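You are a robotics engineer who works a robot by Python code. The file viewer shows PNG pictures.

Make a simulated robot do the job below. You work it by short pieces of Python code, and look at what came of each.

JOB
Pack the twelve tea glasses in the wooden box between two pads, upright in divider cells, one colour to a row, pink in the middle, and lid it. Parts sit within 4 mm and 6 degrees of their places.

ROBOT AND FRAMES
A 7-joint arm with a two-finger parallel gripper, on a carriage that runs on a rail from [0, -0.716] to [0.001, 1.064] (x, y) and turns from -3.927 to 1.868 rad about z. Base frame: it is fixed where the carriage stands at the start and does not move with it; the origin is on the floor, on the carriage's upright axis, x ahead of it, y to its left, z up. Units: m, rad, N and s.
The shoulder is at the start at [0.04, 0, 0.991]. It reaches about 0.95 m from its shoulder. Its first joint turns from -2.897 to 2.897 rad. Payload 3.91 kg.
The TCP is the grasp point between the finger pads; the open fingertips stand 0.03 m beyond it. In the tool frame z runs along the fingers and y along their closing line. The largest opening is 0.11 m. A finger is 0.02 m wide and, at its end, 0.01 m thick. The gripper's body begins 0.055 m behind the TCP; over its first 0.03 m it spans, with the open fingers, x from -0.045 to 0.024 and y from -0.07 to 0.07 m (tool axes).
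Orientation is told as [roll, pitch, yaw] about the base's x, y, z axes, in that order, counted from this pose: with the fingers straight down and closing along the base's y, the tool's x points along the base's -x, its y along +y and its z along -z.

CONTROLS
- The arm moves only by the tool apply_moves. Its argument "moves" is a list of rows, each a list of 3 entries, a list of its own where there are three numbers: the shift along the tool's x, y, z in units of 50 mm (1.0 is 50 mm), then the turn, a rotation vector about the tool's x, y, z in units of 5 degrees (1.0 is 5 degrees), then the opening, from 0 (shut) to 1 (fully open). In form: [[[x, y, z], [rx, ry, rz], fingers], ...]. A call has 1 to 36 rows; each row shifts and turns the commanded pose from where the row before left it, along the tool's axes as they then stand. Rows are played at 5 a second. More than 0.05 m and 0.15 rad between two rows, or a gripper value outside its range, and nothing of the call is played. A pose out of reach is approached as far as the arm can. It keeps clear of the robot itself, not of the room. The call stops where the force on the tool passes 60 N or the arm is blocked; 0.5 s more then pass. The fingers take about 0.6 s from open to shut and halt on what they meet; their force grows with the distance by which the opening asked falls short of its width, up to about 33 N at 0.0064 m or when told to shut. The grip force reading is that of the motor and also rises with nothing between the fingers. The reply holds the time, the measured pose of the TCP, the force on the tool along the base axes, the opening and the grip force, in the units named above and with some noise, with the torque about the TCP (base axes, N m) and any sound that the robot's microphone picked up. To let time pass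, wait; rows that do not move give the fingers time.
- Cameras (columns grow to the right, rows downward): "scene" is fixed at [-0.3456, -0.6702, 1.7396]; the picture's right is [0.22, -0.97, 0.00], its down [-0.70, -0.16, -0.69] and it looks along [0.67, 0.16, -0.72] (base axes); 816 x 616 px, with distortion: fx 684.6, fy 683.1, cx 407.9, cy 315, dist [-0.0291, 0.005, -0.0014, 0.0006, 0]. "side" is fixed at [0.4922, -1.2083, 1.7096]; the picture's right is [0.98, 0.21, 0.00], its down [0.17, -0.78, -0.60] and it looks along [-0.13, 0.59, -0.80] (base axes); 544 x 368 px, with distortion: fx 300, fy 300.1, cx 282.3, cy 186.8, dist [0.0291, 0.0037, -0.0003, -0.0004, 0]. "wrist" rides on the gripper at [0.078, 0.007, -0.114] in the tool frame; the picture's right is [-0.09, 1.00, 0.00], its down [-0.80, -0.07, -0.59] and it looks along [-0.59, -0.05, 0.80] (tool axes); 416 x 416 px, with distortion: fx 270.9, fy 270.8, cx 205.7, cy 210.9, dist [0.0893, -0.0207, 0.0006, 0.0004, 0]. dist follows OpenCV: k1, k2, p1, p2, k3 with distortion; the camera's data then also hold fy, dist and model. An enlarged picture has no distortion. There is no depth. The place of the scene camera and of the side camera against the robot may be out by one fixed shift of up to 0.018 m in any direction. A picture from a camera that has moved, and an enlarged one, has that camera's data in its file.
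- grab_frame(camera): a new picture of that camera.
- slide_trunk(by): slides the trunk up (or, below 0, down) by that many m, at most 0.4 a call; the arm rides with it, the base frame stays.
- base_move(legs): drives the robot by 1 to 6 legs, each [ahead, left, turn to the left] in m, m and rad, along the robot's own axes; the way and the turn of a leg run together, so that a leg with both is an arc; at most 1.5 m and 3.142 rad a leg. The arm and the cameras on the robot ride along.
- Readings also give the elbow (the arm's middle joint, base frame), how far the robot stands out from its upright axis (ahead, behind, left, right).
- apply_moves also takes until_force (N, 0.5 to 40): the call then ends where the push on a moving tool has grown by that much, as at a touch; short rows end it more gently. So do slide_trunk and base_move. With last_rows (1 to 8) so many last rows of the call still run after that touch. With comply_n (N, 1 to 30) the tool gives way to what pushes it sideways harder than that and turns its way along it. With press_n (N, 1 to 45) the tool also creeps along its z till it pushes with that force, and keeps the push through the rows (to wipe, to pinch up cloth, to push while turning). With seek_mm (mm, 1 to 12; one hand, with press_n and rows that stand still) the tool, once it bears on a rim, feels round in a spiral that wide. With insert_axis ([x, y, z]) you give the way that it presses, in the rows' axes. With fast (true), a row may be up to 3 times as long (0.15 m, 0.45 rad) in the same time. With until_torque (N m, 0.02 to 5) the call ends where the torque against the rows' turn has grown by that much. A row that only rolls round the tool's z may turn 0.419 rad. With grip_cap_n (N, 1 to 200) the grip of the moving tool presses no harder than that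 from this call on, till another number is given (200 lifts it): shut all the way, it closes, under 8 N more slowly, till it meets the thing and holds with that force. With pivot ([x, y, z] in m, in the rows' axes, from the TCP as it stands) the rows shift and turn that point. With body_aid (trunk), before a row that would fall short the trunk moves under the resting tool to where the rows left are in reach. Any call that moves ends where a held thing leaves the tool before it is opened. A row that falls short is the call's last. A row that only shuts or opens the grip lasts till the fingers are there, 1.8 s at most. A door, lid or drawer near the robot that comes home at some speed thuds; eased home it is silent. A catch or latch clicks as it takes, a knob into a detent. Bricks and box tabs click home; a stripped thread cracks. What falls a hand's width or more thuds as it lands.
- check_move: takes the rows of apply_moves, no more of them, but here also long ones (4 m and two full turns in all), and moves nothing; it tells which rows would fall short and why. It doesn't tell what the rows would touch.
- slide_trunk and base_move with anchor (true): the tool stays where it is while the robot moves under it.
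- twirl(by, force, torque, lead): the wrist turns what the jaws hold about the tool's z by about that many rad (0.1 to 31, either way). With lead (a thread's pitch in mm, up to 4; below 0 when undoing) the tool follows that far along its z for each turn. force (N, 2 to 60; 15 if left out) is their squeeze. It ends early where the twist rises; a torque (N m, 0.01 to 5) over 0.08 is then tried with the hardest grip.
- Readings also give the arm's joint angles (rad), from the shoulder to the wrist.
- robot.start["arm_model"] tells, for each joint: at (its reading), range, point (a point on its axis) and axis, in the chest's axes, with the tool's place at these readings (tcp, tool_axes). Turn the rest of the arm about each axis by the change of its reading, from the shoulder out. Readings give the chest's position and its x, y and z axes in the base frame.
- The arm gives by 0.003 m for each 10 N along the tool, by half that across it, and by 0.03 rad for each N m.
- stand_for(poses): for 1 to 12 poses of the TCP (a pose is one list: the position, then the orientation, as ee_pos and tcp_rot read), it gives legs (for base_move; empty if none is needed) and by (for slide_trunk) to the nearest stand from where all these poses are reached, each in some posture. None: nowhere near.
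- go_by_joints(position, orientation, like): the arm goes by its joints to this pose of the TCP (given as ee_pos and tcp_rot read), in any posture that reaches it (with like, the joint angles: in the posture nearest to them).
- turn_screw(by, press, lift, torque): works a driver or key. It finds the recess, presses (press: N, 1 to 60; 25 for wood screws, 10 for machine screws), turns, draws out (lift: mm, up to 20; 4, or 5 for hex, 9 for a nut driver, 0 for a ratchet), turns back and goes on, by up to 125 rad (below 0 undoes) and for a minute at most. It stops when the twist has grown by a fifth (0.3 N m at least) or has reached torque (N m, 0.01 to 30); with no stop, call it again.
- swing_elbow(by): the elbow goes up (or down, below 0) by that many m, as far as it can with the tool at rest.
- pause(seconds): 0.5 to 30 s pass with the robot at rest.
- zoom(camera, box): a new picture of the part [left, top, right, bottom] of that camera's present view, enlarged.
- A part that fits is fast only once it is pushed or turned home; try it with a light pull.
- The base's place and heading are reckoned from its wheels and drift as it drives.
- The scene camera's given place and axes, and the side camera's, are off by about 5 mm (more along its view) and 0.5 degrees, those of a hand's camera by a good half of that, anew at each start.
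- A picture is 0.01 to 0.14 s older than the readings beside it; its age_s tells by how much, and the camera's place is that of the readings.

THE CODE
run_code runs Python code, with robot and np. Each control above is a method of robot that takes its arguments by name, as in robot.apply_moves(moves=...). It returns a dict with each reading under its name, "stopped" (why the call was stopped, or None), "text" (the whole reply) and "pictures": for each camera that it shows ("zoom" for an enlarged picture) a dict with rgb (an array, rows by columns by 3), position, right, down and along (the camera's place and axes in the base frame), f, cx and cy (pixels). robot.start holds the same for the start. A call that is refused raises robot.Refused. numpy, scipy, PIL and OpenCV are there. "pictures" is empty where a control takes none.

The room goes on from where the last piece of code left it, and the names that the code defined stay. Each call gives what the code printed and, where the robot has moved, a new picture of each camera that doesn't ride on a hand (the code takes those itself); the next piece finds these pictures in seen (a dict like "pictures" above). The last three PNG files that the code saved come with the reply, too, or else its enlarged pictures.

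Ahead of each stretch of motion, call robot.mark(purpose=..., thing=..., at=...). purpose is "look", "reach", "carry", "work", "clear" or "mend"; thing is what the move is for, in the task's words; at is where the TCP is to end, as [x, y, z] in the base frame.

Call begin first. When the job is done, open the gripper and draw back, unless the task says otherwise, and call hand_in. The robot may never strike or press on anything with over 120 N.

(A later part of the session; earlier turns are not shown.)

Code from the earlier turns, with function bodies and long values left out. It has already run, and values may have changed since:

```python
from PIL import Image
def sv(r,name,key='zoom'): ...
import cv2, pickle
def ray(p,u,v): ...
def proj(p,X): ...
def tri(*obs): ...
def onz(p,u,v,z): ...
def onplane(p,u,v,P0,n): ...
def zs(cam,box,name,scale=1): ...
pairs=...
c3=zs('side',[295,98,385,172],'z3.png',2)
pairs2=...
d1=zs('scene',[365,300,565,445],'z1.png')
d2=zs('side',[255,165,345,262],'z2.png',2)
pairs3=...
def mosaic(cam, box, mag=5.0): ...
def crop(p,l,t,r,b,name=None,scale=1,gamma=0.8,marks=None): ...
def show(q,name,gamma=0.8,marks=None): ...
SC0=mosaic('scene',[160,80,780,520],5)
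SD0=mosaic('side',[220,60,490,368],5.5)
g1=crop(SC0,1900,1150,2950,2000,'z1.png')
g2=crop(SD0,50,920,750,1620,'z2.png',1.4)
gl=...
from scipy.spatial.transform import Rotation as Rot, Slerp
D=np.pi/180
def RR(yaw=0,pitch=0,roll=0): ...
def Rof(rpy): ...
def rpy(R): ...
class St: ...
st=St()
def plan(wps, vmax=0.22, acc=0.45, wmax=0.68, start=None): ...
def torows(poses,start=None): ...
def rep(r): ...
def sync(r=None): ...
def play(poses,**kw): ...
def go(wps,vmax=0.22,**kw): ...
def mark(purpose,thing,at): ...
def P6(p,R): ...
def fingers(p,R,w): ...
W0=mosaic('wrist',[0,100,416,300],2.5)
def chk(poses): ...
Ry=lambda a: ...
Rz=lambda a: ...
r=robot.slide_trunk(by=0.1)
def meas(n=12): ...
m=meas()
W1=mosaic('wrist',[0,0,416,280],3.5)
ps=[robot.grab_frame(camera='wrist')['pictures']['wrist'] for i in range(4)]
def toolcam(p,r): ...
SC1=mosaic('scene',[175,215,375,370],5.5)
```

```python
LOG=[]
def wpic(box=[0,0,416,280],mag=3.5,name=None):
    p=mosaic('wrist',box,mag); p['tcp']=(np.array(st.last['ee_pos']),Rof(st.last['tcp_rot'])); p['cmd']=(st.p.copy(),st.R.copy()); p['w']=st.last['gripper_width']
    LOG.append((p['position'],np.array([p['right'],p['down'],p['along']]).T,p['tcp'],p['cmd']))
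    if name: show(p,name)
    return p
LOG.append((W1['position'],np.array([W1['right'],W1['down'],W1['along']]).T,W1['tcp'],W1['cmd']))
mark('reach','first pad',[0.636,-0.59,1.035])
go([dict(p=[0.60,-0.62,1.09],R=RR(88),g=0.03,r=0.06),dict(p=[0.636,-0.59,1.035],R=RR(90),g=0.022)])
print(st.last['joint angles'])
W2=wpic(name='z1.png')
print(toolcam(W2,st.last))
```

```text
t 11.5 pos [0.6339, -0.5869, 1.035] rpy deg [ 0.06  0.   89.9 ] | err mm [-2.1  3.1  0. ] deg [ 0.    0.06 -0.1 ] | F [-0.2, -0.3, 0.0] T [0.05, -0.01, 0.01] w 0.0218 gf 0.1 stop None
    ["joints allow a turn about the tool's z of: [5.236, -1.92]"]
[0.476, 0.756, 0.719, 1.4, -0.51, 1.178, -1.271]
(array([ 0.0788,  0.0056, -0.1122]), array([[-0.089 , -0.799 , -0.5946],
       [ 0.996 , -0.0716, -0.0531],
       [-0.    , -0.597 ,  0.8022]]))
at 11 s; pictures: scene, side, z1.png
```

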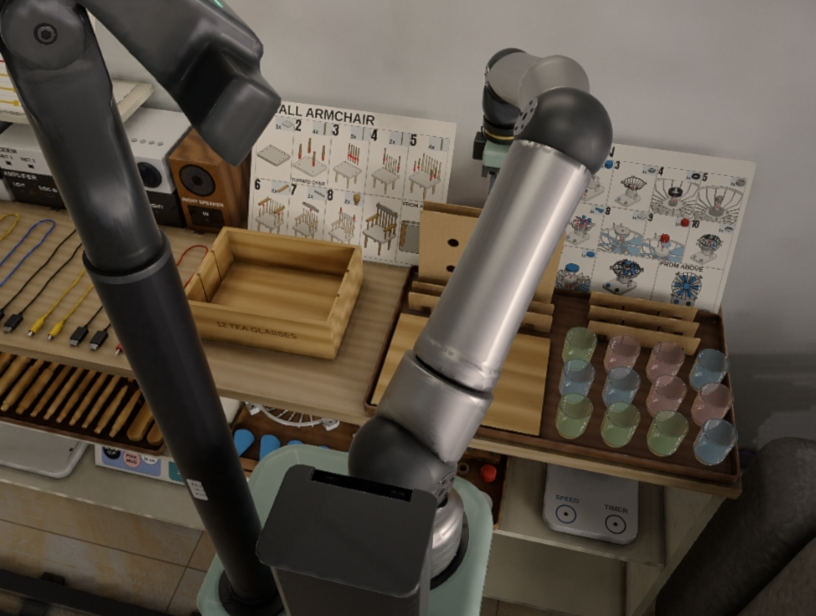

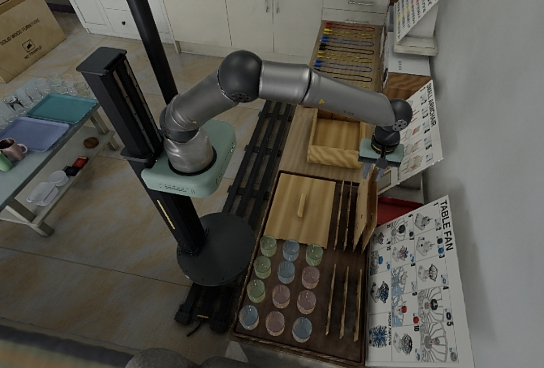

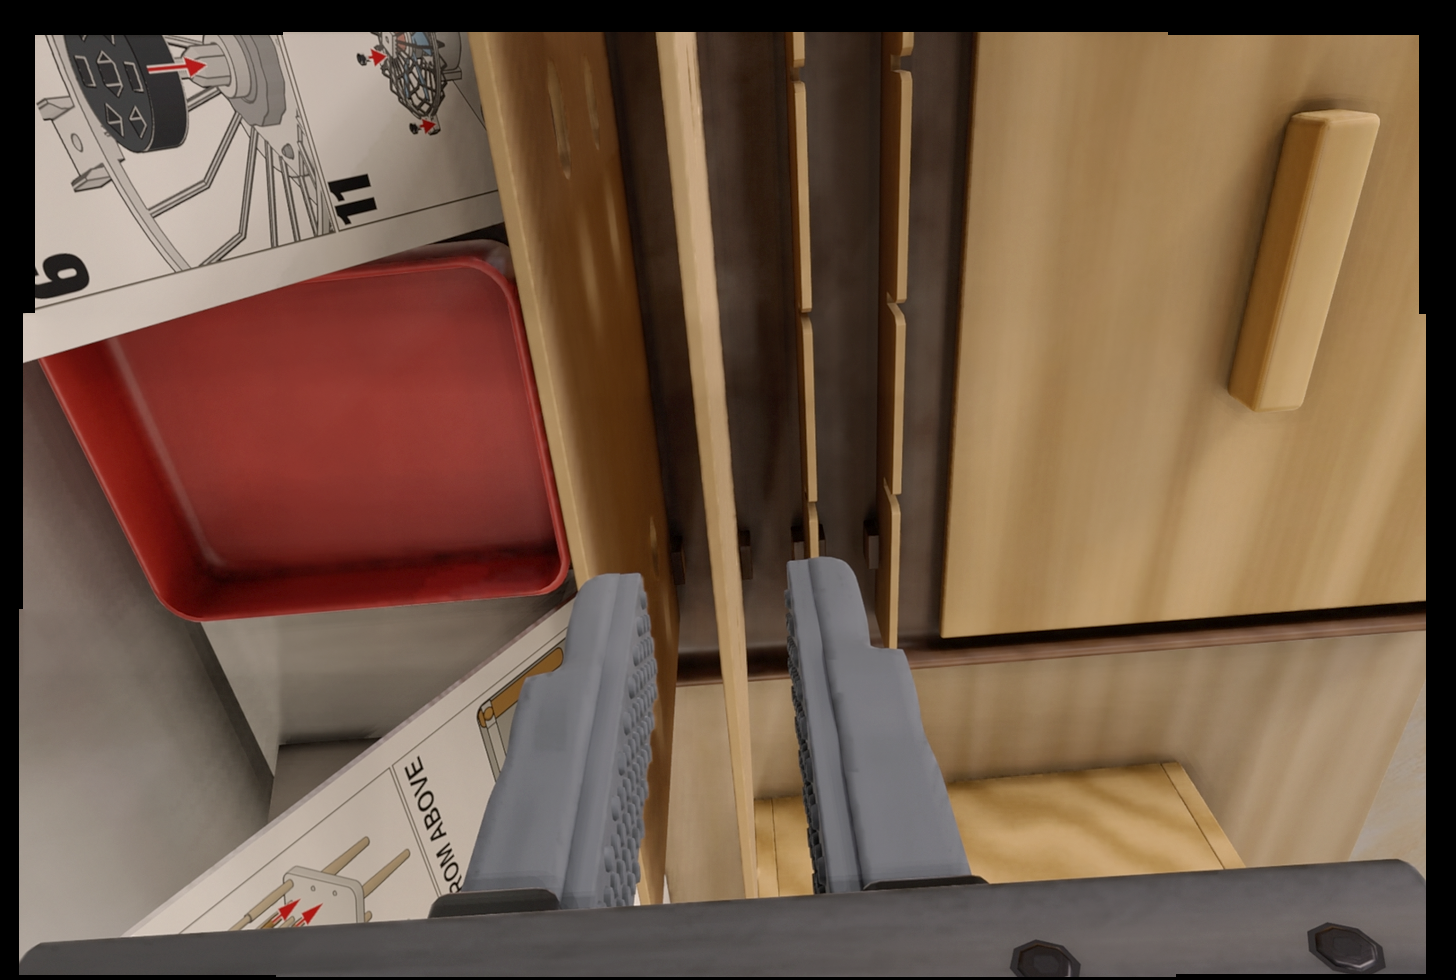

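```python
rs=[]
for i in range(5):
    r=robot.pause(seconds=0.5); p=robot.grab_frame(camera='wrist')['pictures']['wrist']
    print(r['ee_pos'],r['tcp_rot'],r['joint angles'],r['chest position'],r['robot x, y, heading'],'|',p['position'],p['along'],p['right']); rs.append(r)
print(W2['position'],W2['along'],W2['right'])
```

```text
[0.6338, -0.5869, 1.0352] [0.001, 0.0, 1.569] [0.478, 0.754, 0.719, 1.401, -0.51, 1.178, -1.269] [-0.0012, -0.5631, 1.0905] [-0.0004, -0.5638, -0.002] | [ 0.6282 -0.6657  1.1473] [ 0.0538  0.5945 -0.8023] [-0.9958  0.0909  0.0006]
[0.6338, -0.5869, 1.0352] [0.001, 0.0, 1.569] [0.478, 0.754, 0.719, 1.401, -0.51, 1.178, -1.269] [-0.0012, -0.5631, 1.0905] [-0.0004, -0.5638, -0.002] | [ 0.6281 -0.6657  1.1474] [ 0.0538  0.5945 -0.8023] [-0.9958  0.0909  0.0006]
[0.6338, -0.5869, 1.0352] [0.001, 0.0, 1.569] [0.478, 0.754, 0.719, 1.401, -0.51, 1.178, -1.269] [-0.0012, -0.5631, 1.0905] [-0.0004, -0.5638, -0.002] | [ 0.6282 -0.6657  1.1474] [ 0.0538  0.5945 -0.8023] [-0.9958  0.0909  0.0006]
[0.6338, -0.5869, 1.0352] [0.001, 0.0, 1.569] [0.478, 0.754, 0.719, 1.401, -0.51, 1.178, -1.269] [-0.0012, -0.5631, 1.0905] [-0.0004, -0.5638, -0.002] | [ 0.6282 -0.6657  1.1474] [ 0.0538  0.5945 -0.8023] [-0.9958  0.0909  0.0006]
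[0.6338, -0.5869, 1.0352] [0.001, 0.0, 1.569] [0.478, 0.754, 0.719, 1.401, -0.51, 1.178, -1.269] [-0.0012, -0.5631, 1.0905] [-0.0004, -0.5638, -0.002] | [ 0.6282 -0.6657  1.1474] [ 0.0538  0.5945 -0.8023] [-0.9958  0.0909  0.0006]
[ 0.6283 -0.6657  1.1472] [ 0.0534  0.5945 -0.8023] [-0.9958  0.0908  0.001 ]
at 14 s; pictures: scene, side
```

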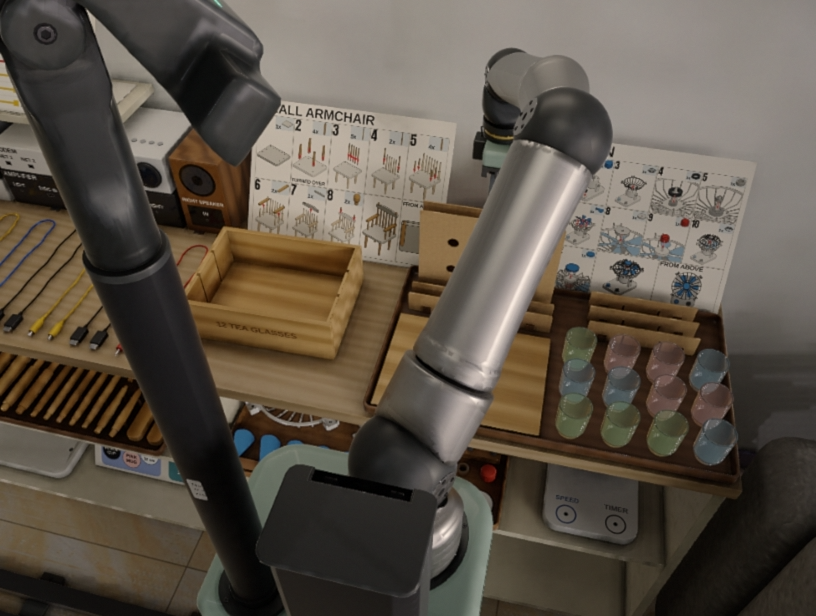

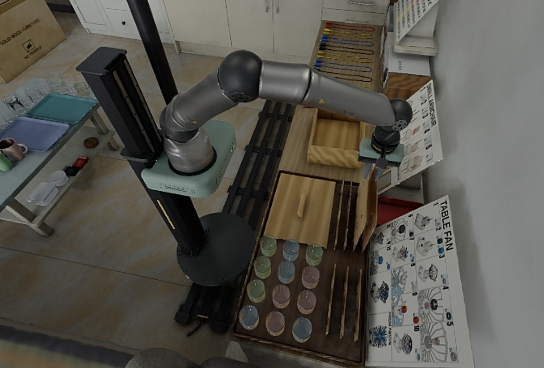

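```python
from scipy.optimize import least_squares
def rectify(p,O,U,V,nu,nv,res):
    a,b=np.meshgrid(np.arange(nu),np.arange(nv)); X=O+a[...,None]*res*U+b[...,None]*res*V
    uv=proj(p,X.reshape(-1,3)).reshape(nv,nu,2).astype(np.float32)
    dep=((X-p['position'])@p['along'])
    uv[dep<0.03]=-100
    return cv2.remap(p['rgb'],uv[...,0],uv[...,1],cv2.INTER_CUBIC)
def shifted(p,d):
    q=dict(p); q['position']=np.array(p['position'])+d; return q
OFF=np.array([0.001,0.011,0.0])
Vp=np.array([0.6893-0.839,0,0.766-1.031]); Vp/=np.linalg.norm(Vp); Up=np.array([0,-1.,0])
POST={'fan':np.array([0.839,-0.62,1.031]),'chair':np.array([0.839,-0.06,1.031])}
res=0.0004
def prep(im):
    g=cv2.cvtColor(im,cv2.COLOR_RGB2GRAY).astype(np.float32); g=cv2.GaussianBlur(g,(0,0),1.5); return g-cv2.GaussianBlur(g,(0,0),8)
REF={}
for k,O in POST.items():
    im=rectify(shifted(SC0,OFF),O,Up,Vp,1100,780,res); g=prep(im)
    pts=cv2.goodFeaturesToTrack(g,160,0.02,32,blockSize=15)[:,0]
    REF[k]=(g,pts.astype(int),im)
def match_poster(p,pp,thr=0.8,S=40,h=22):
    # p: picture for coordinates; pp: same with a best-guess pose
    out={}
    for k,O in POST.items():
        g0,pts,_=REF[k]; g=prep(rectify(pp,O,Up,Vp,1100,780,res))
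        for i,(a,b) in enumerate(pts):
            if a<h+S or b<h+S or a>1100-h-S-1 or b>780-h-S-1: continue
            T=g0[b-h:b+h+1,a-h:a+h+1]; I=g[b-h-S:b+h+S+1,a-h-S:a+h+S+1]
            if I.std()<0.5: continue
            c=cv2.matchTemplate(I,T,cv2.TM_CCOEFF_NORMED); _,m,_,(x,y)=cv2.minMaxLoc(c)
            if m<thr or x in (0,2*S) or y in (0,2*S): continue
            dx=0.5*(c[y,x-1]-c[y,x+1])/(c[y,x-1]-2*c[y,x]+c[y,x+1]); dy=0.5*(c[y-1,x]-c[y+1,x])/(c[y-1,x]-2*c[y,x]+c[y+1,x])
            X=O+(a+x-S+dx)*res*Up+(b+y-S+dy)*res*Vp
            out[(k,i)]=proj(pp,X)[0]
    return out
ms={'side':match_poster(SD0,shifted(SD0,OFF)),'W1':match_poster(W1,W1),'W2':match_poster(W2,W2)}
print({k:len(v) for k,v in ms.items()})
Image.fromarray(np.vstack([np.hstack([REF['fan'][2],rectify(shifted(SD0,OFF),POST['fan'],Up,Vp,1100,780,res)]),np.hstack([rectify(W1,POST['fan'],Up,Vp,1100,780,res),rectify(W2,POST['fan'],Up,Vp,1100,780,res)])])[::2,::2]).save('z1.png')
for uv in [(668,40),(695,40),(726,700),(745,700)]: print(onz(W2,*uv,0.968))
print(onz(W2,941,638,0.781))
```

```text
{'side': 260, 'W1': 49, 'W2': 17}
[ 0.6361 -0.6655  0.968 ]
[ 0.632  -0.6651  0.968 ]
[ 0.6379 -0.5436  0.968 ]
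[ 0.6335 -0.5432  0.968 ]
[ 0.5493 -0.4408  0.781 ]
at 14 s; pictures: z1.png
```

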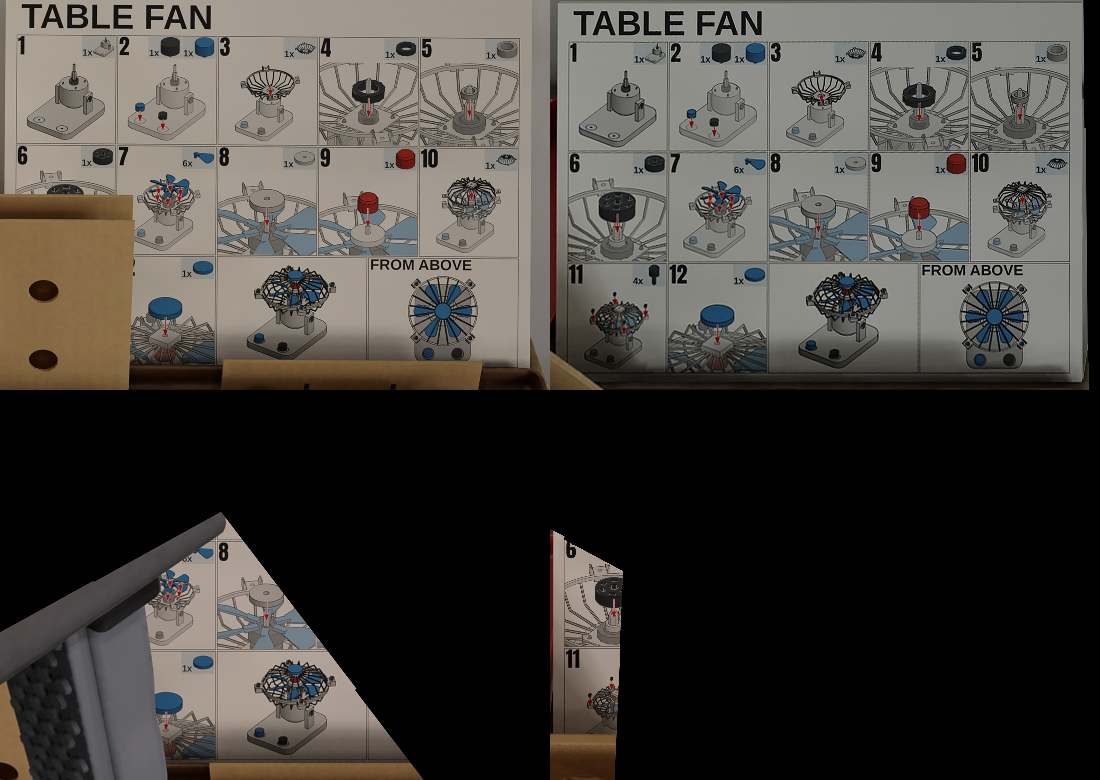

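```python
SDs=shifted(SD0,OFF)
for k,O in POST.items():
    im=rectify(SDs,O,Up,Vp,1100,780,res); g=prep(im)
    pts=cv2.goodFeaturesToTrack(g,130,0.02,36,blockSize=15)[:,0]; REF[k]=(g,pts.astype(int),im)
OBS=[]  # (view name, point id, normalized x, y, sigma rad)
VIEWS={'scene':SC0,'side':SD0}
def addobs(view,p,pid,u,v,sig=1.0):
    OBS.append((view,pid,(u-p['cx'])/p['f'],(v-p['cy'])/p['f'],sig/p['f']))
def addposter(view,p,pp,sig=0.7):
    m=match_poster(p,pp)
    for pid,uv in m.items(): addobs(view,p,pid,*uv,sig)
    return len(m)
for k,O in POST.items():
    for i,(a,b) in enumerate(REF[k][1]): addobs('side',SD0,(k,i),*proj(SDs,O+a*res*Up+b*res*Vp)[0],0.7)
print(addposter('scene',SC0,shifted(SC0,OFF)))
for n,w in (('W1',W1),('W2',W2)): VIEWS[n]=w; print(addposter(n,w,w))
for dct in (pairs,pairs2,pairs3):
    for k,(a,b) in dct.items():
        if k.startswith('groove') or k.startswith('handle') or 'inner' in k or 'floor' in k: continue
        s=1.0 if (k.startswith('lid') or k.startswith('hole')) else 2.5
        addobs('scene',a[0],k,a[1],a[2],s); addobs('side',b[0],k,b[1],b[2],s)
for k,(a,b) in gl.items(): addobs('scene',g1,k,*a,1.0); addobs('side',g2,k,*b,1.0)
for k,uv in {'lid near-right':(865,333),'lid far-right':(537,601),'lid far-left':(838,887)}.items(): addobs('W1',W1,k,*uv,1.0)
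for k,uv in {'G_a1':(750,323),'B_b1':(615,441),'G_c1':(497,544),'G_a2':(623,155),'B_b2':(484,297),'P_c2':(366,419),'P_b3':(327,123),'P_c3':(209,270)}.items(): addobs('W1',W1,k,*uv,2.5)
addobs('W2',W2,'lid far-left',941,638,1.0); addobs('W2',W2,'box near-right bottom',1181,761,2.5)
def camM(p): return np.array([p['right'],p['down'],p['along']],float).T
def orth(M):
    u,s,vt=np.linalg.svd(M); return u@vt
CAL={'scene':np.zeros(6),'side':np.zeros(6),'wrist':np.zeros(6)}; PV={}; PTS={}
def applyc(kind,pos,M,c,extra=None):
    M=orth(M)
    if kind=='wrist':
        pos=pos+M@c[:3]; M=M@Rot.from_rotvec(c[3:]).as_matrix()
        if extra is not None: pos=pos+extra[:3]; M=Rot.from_rotvec(extra[3:]).as_matrix()@M
    else: pos=pos+c[:3]; M=Rot.from_rotvec(c[3:]).as_matrix()@M
    return pos,M
def cal(p,kind=None,view=None):
    kind=kind or p['cam']; pos,M=applyc(kind,np.array(p['position'],float),camM(p),CAL[kind],PV.get(view))
    q=dict(p); q.update(position=pos,right=M[:,0],down=M[:,1],along=M[:,2]); return q
def BA(sp=0.0005,sr=0.0012,verbose=True):
    from collections import Counter
    cnt=Counter(o[1] for o in OBS); obs=[o for o in OBS if cnt[o[1]]>=2]
    pids=list({o[1]:0 for o in obs}); pi={k:i for i,k in enumerate(pids)}; vs=list(VIEWS); vi={k:i for i,k in enumerate(vs)}; wv=vs[2:]
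    V=np.array([vi[o[0]] for o in obs]);I=np.array([pi[o[1]] for o in obs]);XY=np.array([[o[2],o[3],1] for o in obs]);SG=np.array([o[4] for o in obs])
    wt=np.ones(len(obs))
    def solve(x):
        ps=[];Ms=[]
        for j,k in enumerate(vs):
            p=VIEWS[k]
            a=applyc(k,p['position'],camM(p),x[6*j:6*j+6]) if j<2 else applyc('wrist',p['position'],camM(p),x[12:18],x[18+6*(j-2):24+6*(j-2)])
            ps.append(a[0]);Ms.append(a[1])
        ps=np.array(ps)[V];Ms=np.array(Ms)[V]
        A1=Ms[:,:,0]-XY[:,:1]*Ms[:,:,2];A2=Ms[:,:,1]-XY[:,1:2]*Ms[:,:,2]
        dep=np.where(V<2,1.1,0.4)
        for it in range(2):
            w=(wt/SG/dep)[:,None];B1=A1*w;B2=A2*w
            N=B1[:,:,None]*B1[:,None,:]+B2[:,:,None]*B2[:,None,:]
            H=np.zeros((len(pids),3,3));b=np.zeros((len(pids),3));np.add.at(H,I,N);np.add.at(b,I,np.einsum('nij,nj->ni',N,ps))
            X=np.linalg.solve(H+1e-9*np.eye(3),b[...,None])[...,0]; dep=np.einsum('ni,ni->n',X[I]-ps,Ms[:,:,2])
        d=X[I]-ps
        return X,np.stack([(A1*d).sum(1),(A2*d).sum(1)],1)/(SG*dep)[:,None]
    def f(x):
        X,e=solve(x)
        pr=[x[3:6]/0.007,x[9:12]/0.007,(x[0:3]-x[6:9])/0.008,(x[0:3]+x[6:9])/2/0.012,x[12:15]/0.003,x[15:18]/0.005,(x[18:].reshape(-1,6)/np.array([sp]*3+[sr]*3)).ravel()]
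        return np.concatenate([(e*wt[:,None]).ravel()]+pr)
    x=np.concatenate([CAL['scene'],CAL['side'],CAL['wrist']]+[PV.get(k,np.zeros(6)) for k in wv])
    for it in range(4):
        s=least_squares(f,x,x_scale=0.003); x=s.x; X,e=solve(x); n=np.linalg.norm(e,axis=1); wt=1/np.sqrt(1+(n/1.5)**2) if it<2 else 1/(1+(n/2)**2)
    CAL['scene'],CAL['side'],CAL['wrist']=x[:6],x[6:12],x[12:18]
    for j,k in enumerate(wv): PV[k]=x[18+6*j:24+6*j]
    for k,i in pi.items(): PTS[k]=X[i]
    sd=np.sqrt(np.diag(np.linalg.inv(s.jac.T@s.jac)))
    if verbose:
        for j,k in enumerate(['scene','side','wrist']+wv): print(k,np.round(x[6*j:6*j+3]*1e3,1),np.round(x[6*j+3:6*j+6]/D,2),'+-',np.round(sd[6*j:6*j+3]*1e3,1),np.round(sd[6*j+3:6*j+6]/D,2))
        for j,k in enumerate(vs): print(k,(V==j).sum(),'median err',np.round(np.median(n[V==j]),2),end='; ')
        print([(o[0],o[1],round(float(a),1)) for o,a in zip(obs,n) if a>2.5 and isinstance(o[1],str)])
BA()
for k,v in PTS.items():
    if isinstance(k,str): print(k,v)
```

```text
214
32
25
scene [ 1.6 13.2 -3.8] [-0.24  0.04  0.16] +- [4.4 3.4 4.8] [0.16 0.19 0.17]
side [ 1.   8.4 -1. ] [ 0.34 -0.15  0.02] +- [3.8 4.3 4. ] [0.16 0.2  0.17]
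wrist [ 0.2  0.1 -0.1] [-0.17  0.06  0.01] +- [2.4 2.6 2.7] [0.17 0.16 0.19]
W1 [ 0.  -0.   0.1] [ 0.01 -0.01 -0.01] +- [0.5 0.5 0.5] [0.06 0.07 0.06]
W2 [-0.  -0.  -0.1] [-0.   -0.    0.01] +- [0.5 0.5 0.5] [0.07 0.07 0.06]
scene 252 median err 0.07; side 261 median err 0.11; W1 43 median err 0.22; W2 27 median err 0.71; [('W1', 'lid far-right', 4.0)]
pad1 TL [ 0.6358 -0.4549  0.9656]
pad2 TL [ 0.6653 -0.4549  0.9653]
pad1 TR [ 0.6364 -0.7185  0.965 ]
pad2 TR [ 0.666  -0.7179  0.9642]
hole UL [ 0.6349 -0.5195  0.9008]
hole LL [ 0.6351 -0.5194  0.8339]
hole UR [ 0.6351 -0.6535  0.8999]
hole LR [ 0.6352 -0.6535  0.8331]
L1 TL [ 0.5742 -0.4499  0.8125]
L2 TL [ 0.6053 -0.45    0.8124]
S1 TL [ 0.5796 -0.7921  0.8119]
S2 TL [ 0.6193 -0.7923  0.8124]
S3 TL [ 0.6594 -0.7923  0.8121]
S1 TR [ 0.5799 -0.9918  0.8103]
S2 TR [ 0.6195 -0.9916  0.8108]
S3 TR [ 0.6589 -0.9916  0.8117]
L1 BR [ 0.574  -0.7244  0.768 ]
box far-left outer [ 0.6299 -0.0501  0.8567]
box far-right outer [ 0.638  -0.3372  0.8559]
box near-right outer [ 0.4179 -0.346   0.8571]
box near-right bottom [ 0.4178 -0.3432  0.764 ]
box far-right bottom [ 0.6381 -0.3366  0.763 ]
lid far-left [ 0.5482 -0.4385  0.7786]
lid far-right [ 0.5476 -0.7268  0.7786]
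lid near-left [ 0.3265 -0.4394  0.7792]
lid near-right [ 0.3272 -0.7272  0.7778]
G_a1 [ 0.3587 -0.7763  0.8343]
B_b1 [ 0.434  -0.7764  0.8349]
G_c1 [ 0.5095 -0.7766  0.8346]
G_a2 [ 0.3587 -0.8517  0.8337]
B_b2 [ 0.4341 -0.8519  0.8339]
P_c2 [ 0.509  -0.8519  0.8346]
G_a3 [ 0.3588 -0.9269  0.8334]
P_b3 [ 0.434  -0.9272  0.834 ]
P_c3 [ 0.5091 -0.9271  0.8344]
B_a4 [ 0.3587 -1.0022  0.8327]
P_b4 [ 0.4343 -1.0022  0.8333]
B_c4 [ 0.5095 -1.0024  0.8343]
at 14 s; pictures: none, as the robot has not moved
```

```python
fo=[(W0,0.1099,(268,176),(765,134)),(W1,0.070,(494,585),(939,549)),(W2,0.0218,(641,573),(787,561))]
def ff(x):
    C=x[:3]; yv=np.array([1,x[3],x[4]]); yv/=np.linalg.norm(yv); e=[]
    for p,w,l,r_ in fo:
        for s,uv in ((-1,l),(1,r_)):
            X=C+s*(w/2+x[5])*yv; e+=[p['cx']+p['f']*X[0]/X[2]-uv[0],p['cy']+p['f']*X[1]/X[2]-uv[1]]
    return e
s=least_squares(ff,[0,-0.03,0.155,-0.07,-0.05,0.]); print(s.x,np.round(s.fun,1))
Tc=[(t[1].T@(pos-t[0]),t[1].T@M) for pos,M,t,c in LOG]+[toolcam(robot.start['pictures']['wrist'],robot.start)]
tc=np.mean([a for a,b in Tc],0); Mc=orth(np.mean([b for a,b in Tc],0)); print(tc,Mc)
print('finger corner mid in tool frame',tc+Mc@s.x[:3],'y axis',Mc@(np.array([1,s.x[3],s.x[4]])/np.linalg.norm([1,s.x[3],s.x[4]])))
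h1=zs('wrist',[165,130,245,210],'z1.png',2)
h2=zs('wrist',[160,0,240,80],'z2.png',2)
h3=zs('wrist',[170,190,250,270],'z3.png',2)
```

```text
[-0.0011 -0.0273  0.1514 -0.0695 -0.0738  0.0008] [ 0.  -0.8 -0.7  0.1  0.1  0.5  1.1 -0.5 -0.1  0.3 -0.6  0.2]
[ 0.0785  0.0056 -0.1121] [[-0.088  -0.8005 -0.5928]
 [ 0.9961 -0.0716 -0.0511]
 [-0.0015 -0.595   0.8037]]
finger corner mid in tool frame [ 0.0107 -0.0013  0.0258] y axis [ 0.0113  0.9997 -0.0194]
at 14 s; pictures: z1.png, z2.png, z3.png
```

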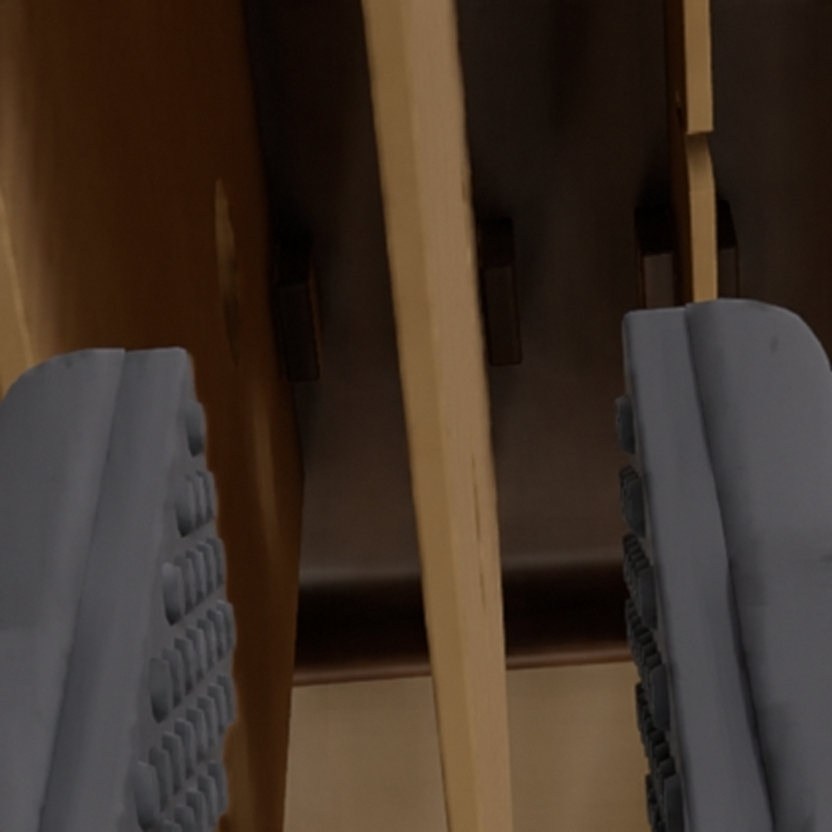

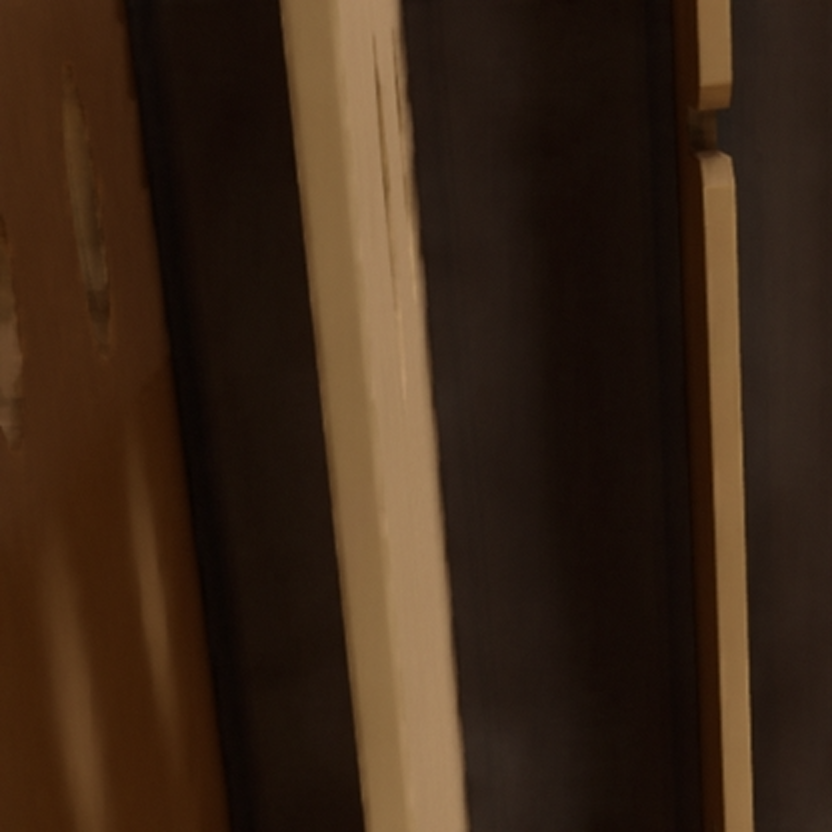

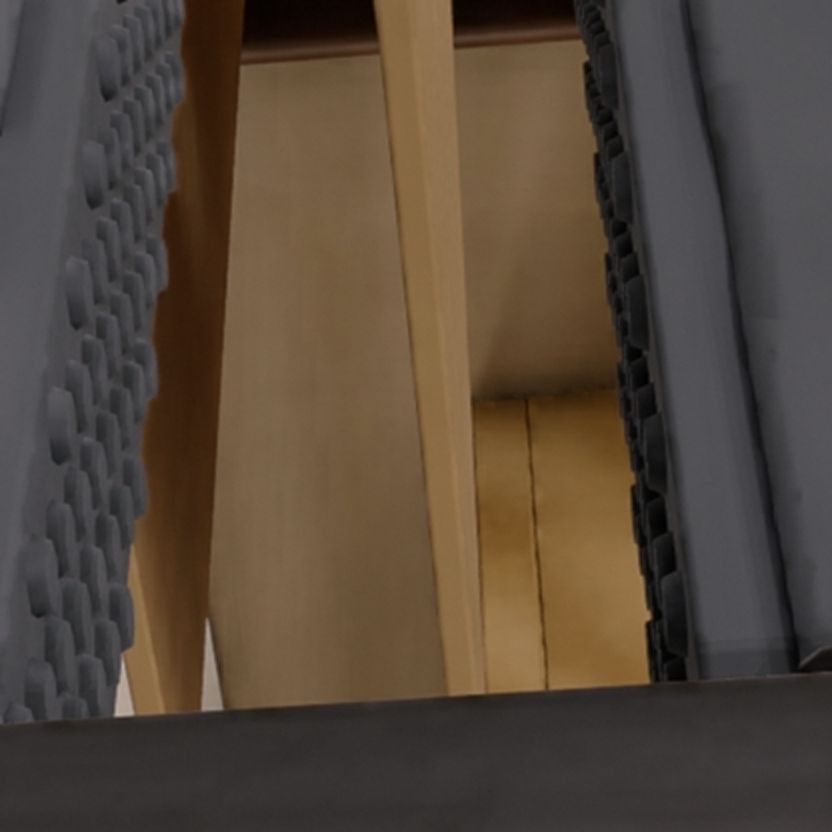

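```python
for p,uv in [(h2,(280,0)),(h2,(332,0)),(h2,(365,830)),(h2,(407,830)),(h3,(375,0)),(h3,(412,0)),(h3,(446,690)),(h3,(476,690))]: print(onz(p,*uv,0.966),onz(cal(p,'wrist'),*uv,0.966))
def toolpose(p):
    M=orth(camM(p)); R=M@Mc.T; return np.array(p['position'])-R@tc,R
a,b=toolpose(W2); print(a,rpy(b)/D)
a,b=toolpose(W1); print(a,rpy(b)/D)
```

```text
[ 0.6379 -0.6669  0.966 ] [ 0.6376 -0.6663  0.966 ]
[ 0.6353 -0.6666  0.966 ] [ 0.6349 -0.6661  0.966 ]
[ 0.6381 -0.6277  0.966 ] [ 0.6377 -0.6271  0.966 ]
[ 0.6356 -0.6275  0.966 ] [ 0.6353 -0.6269  0.966 ]
[ 0.6382 -0.5518  0.966 ] [ 0.6379 -0.5509  0.966 ]
[ 0.6355 -0.5515  0.966 ] [ 0.6351 -0.5506  0.966 ]
[ 0.6385 -0.4772  0.966 ] [ 0.6381 -0.4758  0.966 ]
[ 0.6358 -0.4769  0.966 ] [ 0.6354 -0.4756  0.966 ]
[ 0.6342 -0.587   1.0353] [-0.0406 -0.1335 89.8343]
[ 0.359  -0.7979  1.1304] [ 0.3514 -0.0892 55.2454]
at 14 s; pictures: none, as the robot has not moved
```

```python
def resync(w=None):
    w=w or robot.grab_frame(camera='wrist')['pictures']['wrist']
    a,b=toolpose(w); r=st.last
    LOG.append((np.array(w['position']),camM(w),(np.array(r['ee_pos']),Rof(r['tcp_rot'])),(st.p.copy(),st.R.copy())))
    p=(a+np.array(r['ee_pos']))/2; R=orth(b+Rof(r['tcp_rot']))
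    print('   cam-derived',a,np.round(rpy(b)/D,2),' resync by',np.round((p-st.p)*1e3,1),np.round(Rot.from_matrix(R@st.R.T).as_rotvec()/D,2))
    st.p,st.R=p,R
def grip(g,**kw):
    r=robot.apply_moves(moves=[[[0,0,0],[0,0,0],g/0.11]],**kw); st.g=g/0.11; rep(r); return r
resync()
mark('reach','first pad',[0.6354,-0.587,0.978])
r=go([dict(p=[0.6354,-0.587,1.005],R=RR(90),r=0.01),dict(p=[0.6354,-0.587,0.978],g=0.018,v=0.08)])
r=grip(0)
W3=wpic(name='z1.png',mag=3)
a,b=toolpose(W3); print(a,rpy(b)/D)
```

```text
cam-derived [ 0.6341 -0.587   1.0355] [-0.06 -0.13 89.83]  resync by [-2.   3.1  0.2] [ 0.07 -0.   -0.14]
t 15.3 pos [0.6374, -0.5879, 0.9793] rpy deg [ 0.11 -0.06 90.24] | err mm [ 2.  -0.9  1.3] deg [0.06 0.11 0.24] | F [0.8, 0.0, -0.1] T [0.0, 0.0, -0.01] w 0.0183 gf 0.1 stop None
    ["joints allow a turn about the tool's z of: [5.236, -2.094]"]
t 15.8 pos [0.6374, -0.5878, 0.979] rpy deg [ 0.11 -0.06 90.24] | err mm [ 2.  -0.8  1. ] deg [0.06 0.11 0.24] | F [-0.7, 0.2, -0.1] T [0.01, 0.01, -0.07] w 0.0016 gf 33.1 stop None
    ['mean force: [0.21, 0.39, 0.26]', "joints allow a turn about the tool's z of: [5.236, -2.094]"]
[ 0.6353 -0.588   0.9794] [ 0.1177 -0.0046 90.2472]
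at 16 s; pictures: scene, side, z1.png
```

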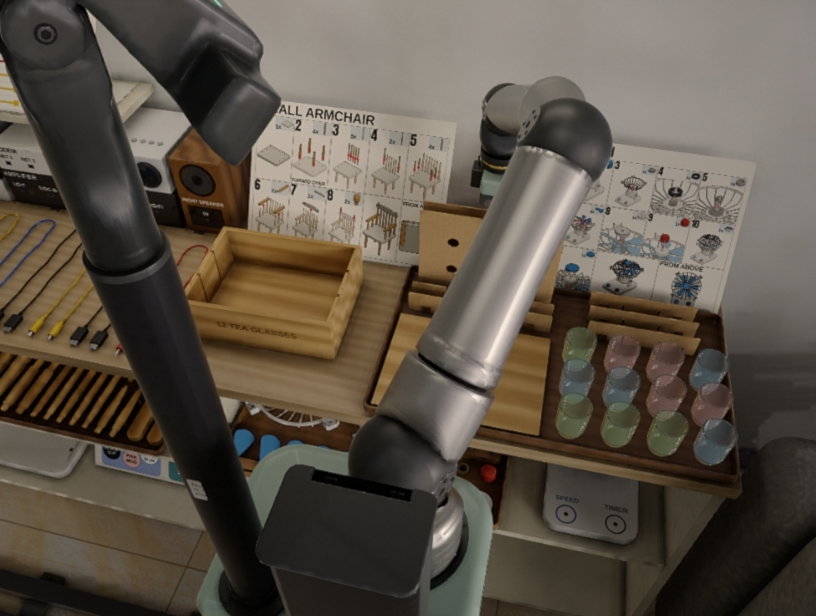

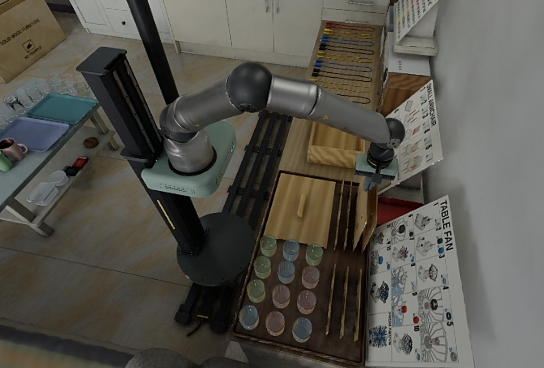

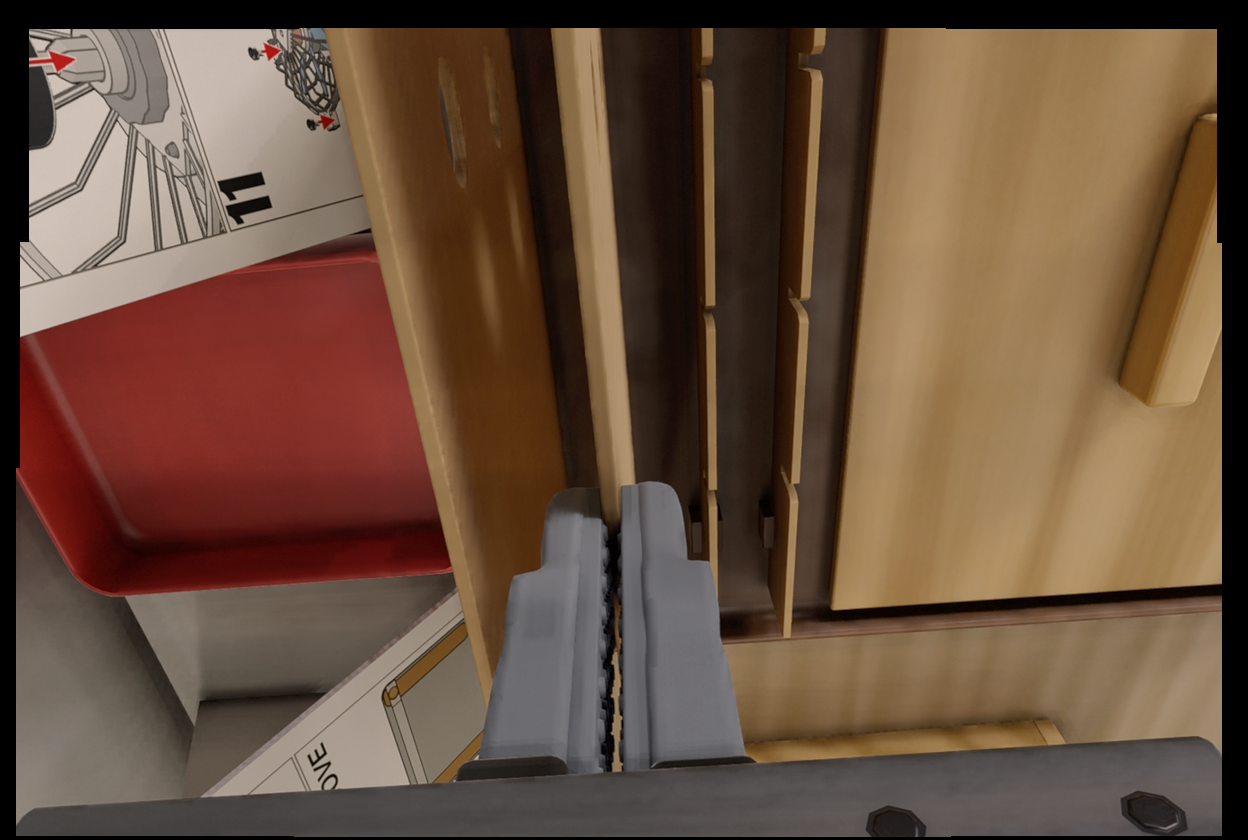

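```python
st.R=orth(st.R+2*toolpose(W3)[1])
mark('carry','first pad',[0.49,-0.29,1.085])
r=go([dict(p=st.p+[0,0,0.025],v=0.07,r=0.005),dict(p=[0.63,-0.587,1.095],r=0.03),dict(p=[0.49,-0.29,1.085],R=Rz(1.8)@Ry(-15)@RR(90))])
print(r['joint angles'])
W4=wpic(name='z1.png',mag=3.5)
a,b=toolpose(W4); print(a,rpy(b)/D)
```

```text
t 19.1 pos [0.4901, -0.2903, 1.0864] rpy deg [-14.95  -0.17  91.73] | err mm [ 0.1 -0.3  1.4] deg [ 0.17  0.05 -0.07] | F [0.5, 0.2, -1.2] T [0.0, 0.0, -0.01] w 0.0016 gf 33.2 stop None
    ["joints allow a turn about the tool's z of: [4.014, -2.793]"]
[0.033, 0.419, 0.805, 1.803, -0.592, 0.904, -0.569]
[ 0.4893 -0.2906  1.0862] [-15.1097  -0.211   91.7881]
at 19 s; pictures: scene, side, z1.png
```

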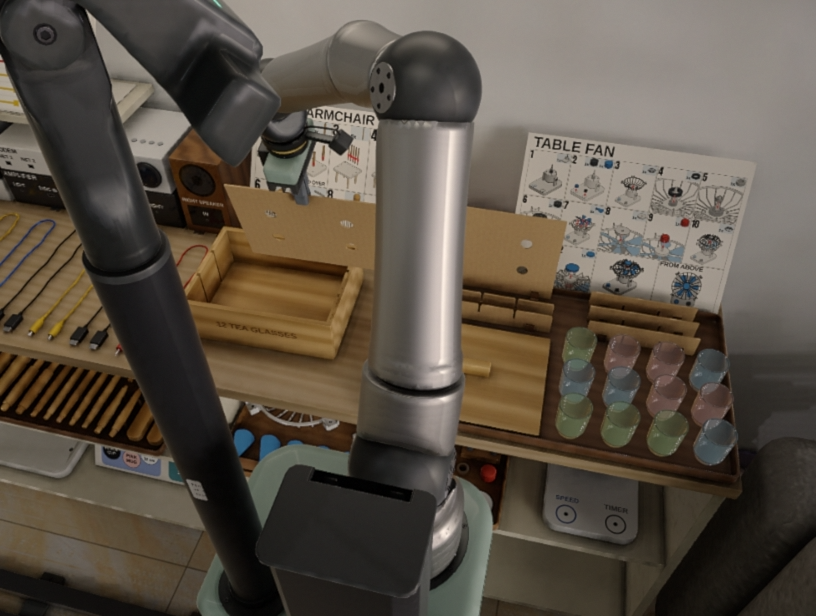

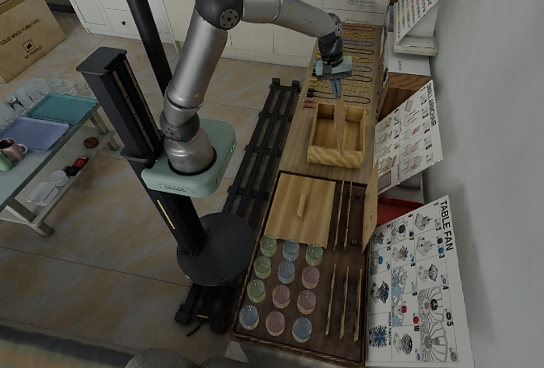

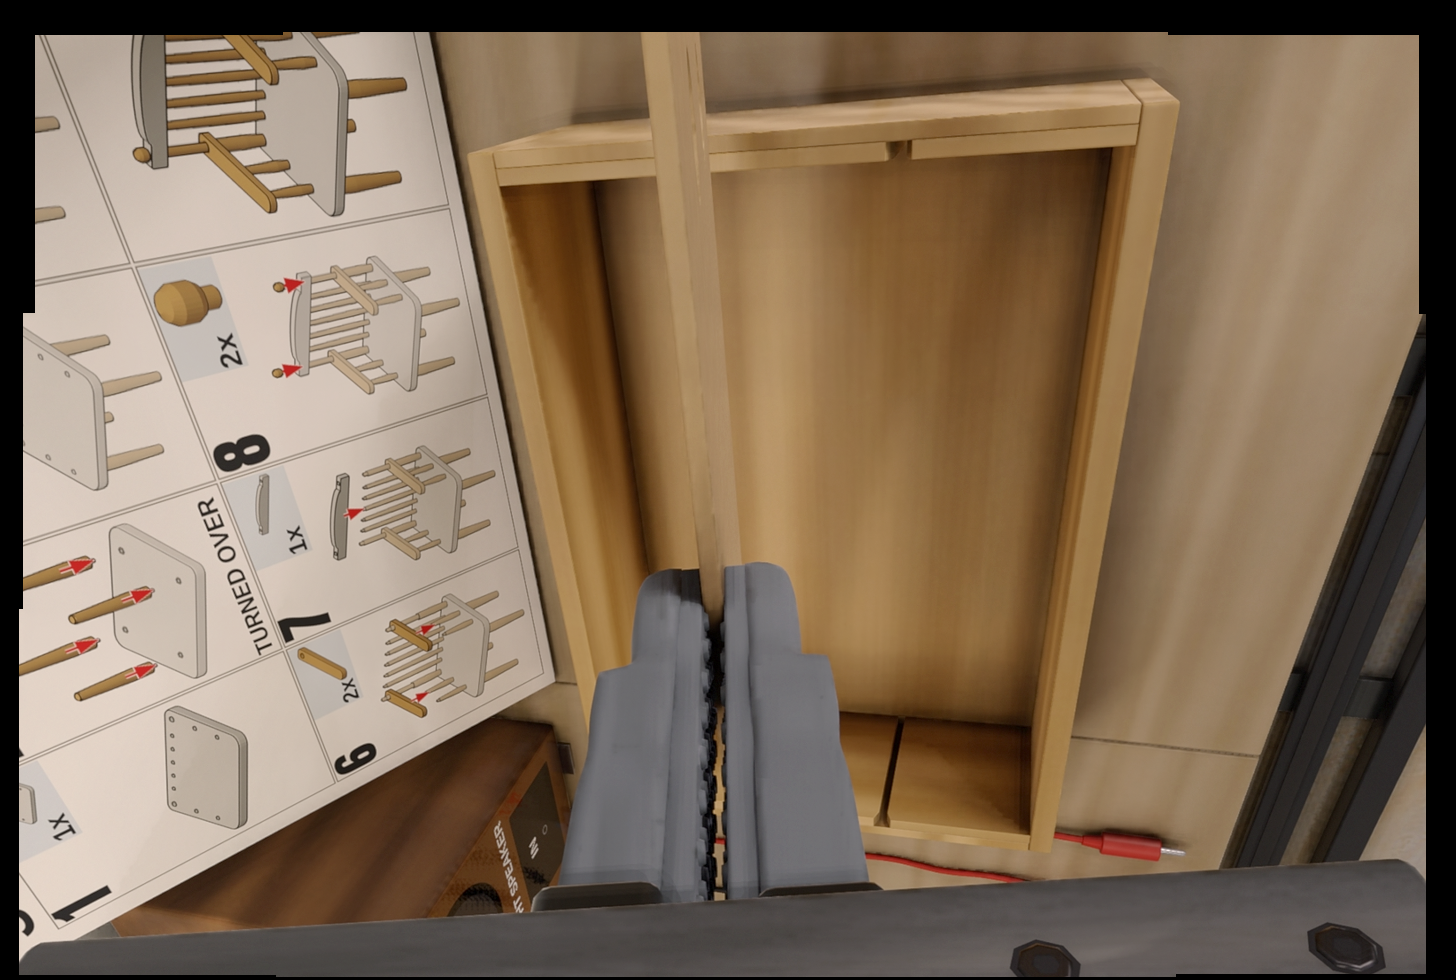

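```python
for n,w in (('W3',W3),('W4',W4)): VIEWS[n]=w; print(addposter(n,w,cal(w)))
def sheet(items,name,half=30,scale=4,cols=4,gamma=0.8):
    # items: (picture, u, v): shows a crop round each pixel with a cross in the middle
    ims=[]
    for p,u,v in items:
        h=half; M=np.array([[scale,0,-(u-h)*scale],[0,scale,-(v-h)*scale]],float)
        im=cv2.warpAffine(p['rgb'],M,(2*h*scale,2*h*scale),flags=cv2.INTER_CUBIC).astype(float)
        lo,hi=np.percentile(im,0.5),np.percentile(im,99.8); im=np.ascontiguousarray(np.clip((im-lo)/(hi-lo+1)*235+10,0,255).astype(np.uint8))
        c=h*scale
        for a,b in (((c-14,c),(c-4,c)),((c+4,c),(c+14,c)),((c,c-14),(c,c-4)),((c,c+4),(c,c+14))): cv2.line(im,a,b,(255,0,0),1)
        cv2.putText(im,str(len(ims)),(3,14),0,0.5,(0,255,255),1); im[-1]=0; im[:,-1]=0; ims.append(im)
    while len(ims)%cols: ims.append(ims[0]*0)
    Image.fromarray(np.vstack([np.hstack(ims[i:i+cols]) for i in range(0,len(ims),cols)])).save(name)
BX={ # scene (SC1), side (c3), W4
'far-right outer':[(1024,168),(791,558),(468,154)],
'far-right inner':[(990,181),(766,538),(499,186)],
'near-right outer':[(864,607),(227,485),(1179,103)],
'near-right inner':[(834,586),(254,470),(1135,145)],
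'near-left outer':[None,(309,38),(1051,852)],
'near-left inner':[None,(329,54),(1031,833)],
'far-left outer':[(264,61),(804,95),None],
'far-left inner':[(283,83),(781,106),None]}
its=[]
for k,v in BX.items():
    for p,uv in zip((SC1,c3,W4),v):
        if uv: its.append((p,*uv))
sheet(its,'z1.png',half=25,scale=5,cols=5)
SC2=mosaic('scene',[210,165,390,285],5.5); show(SC2,'z2.png')
SD2=mosaic('side',[300,55,380,170],5.5); crop(SD2,0,0,440,632,'z3.png',1.6)
```

```text
14
65
at 19 s; pictures: z1.png, z2.png, z3.png
```

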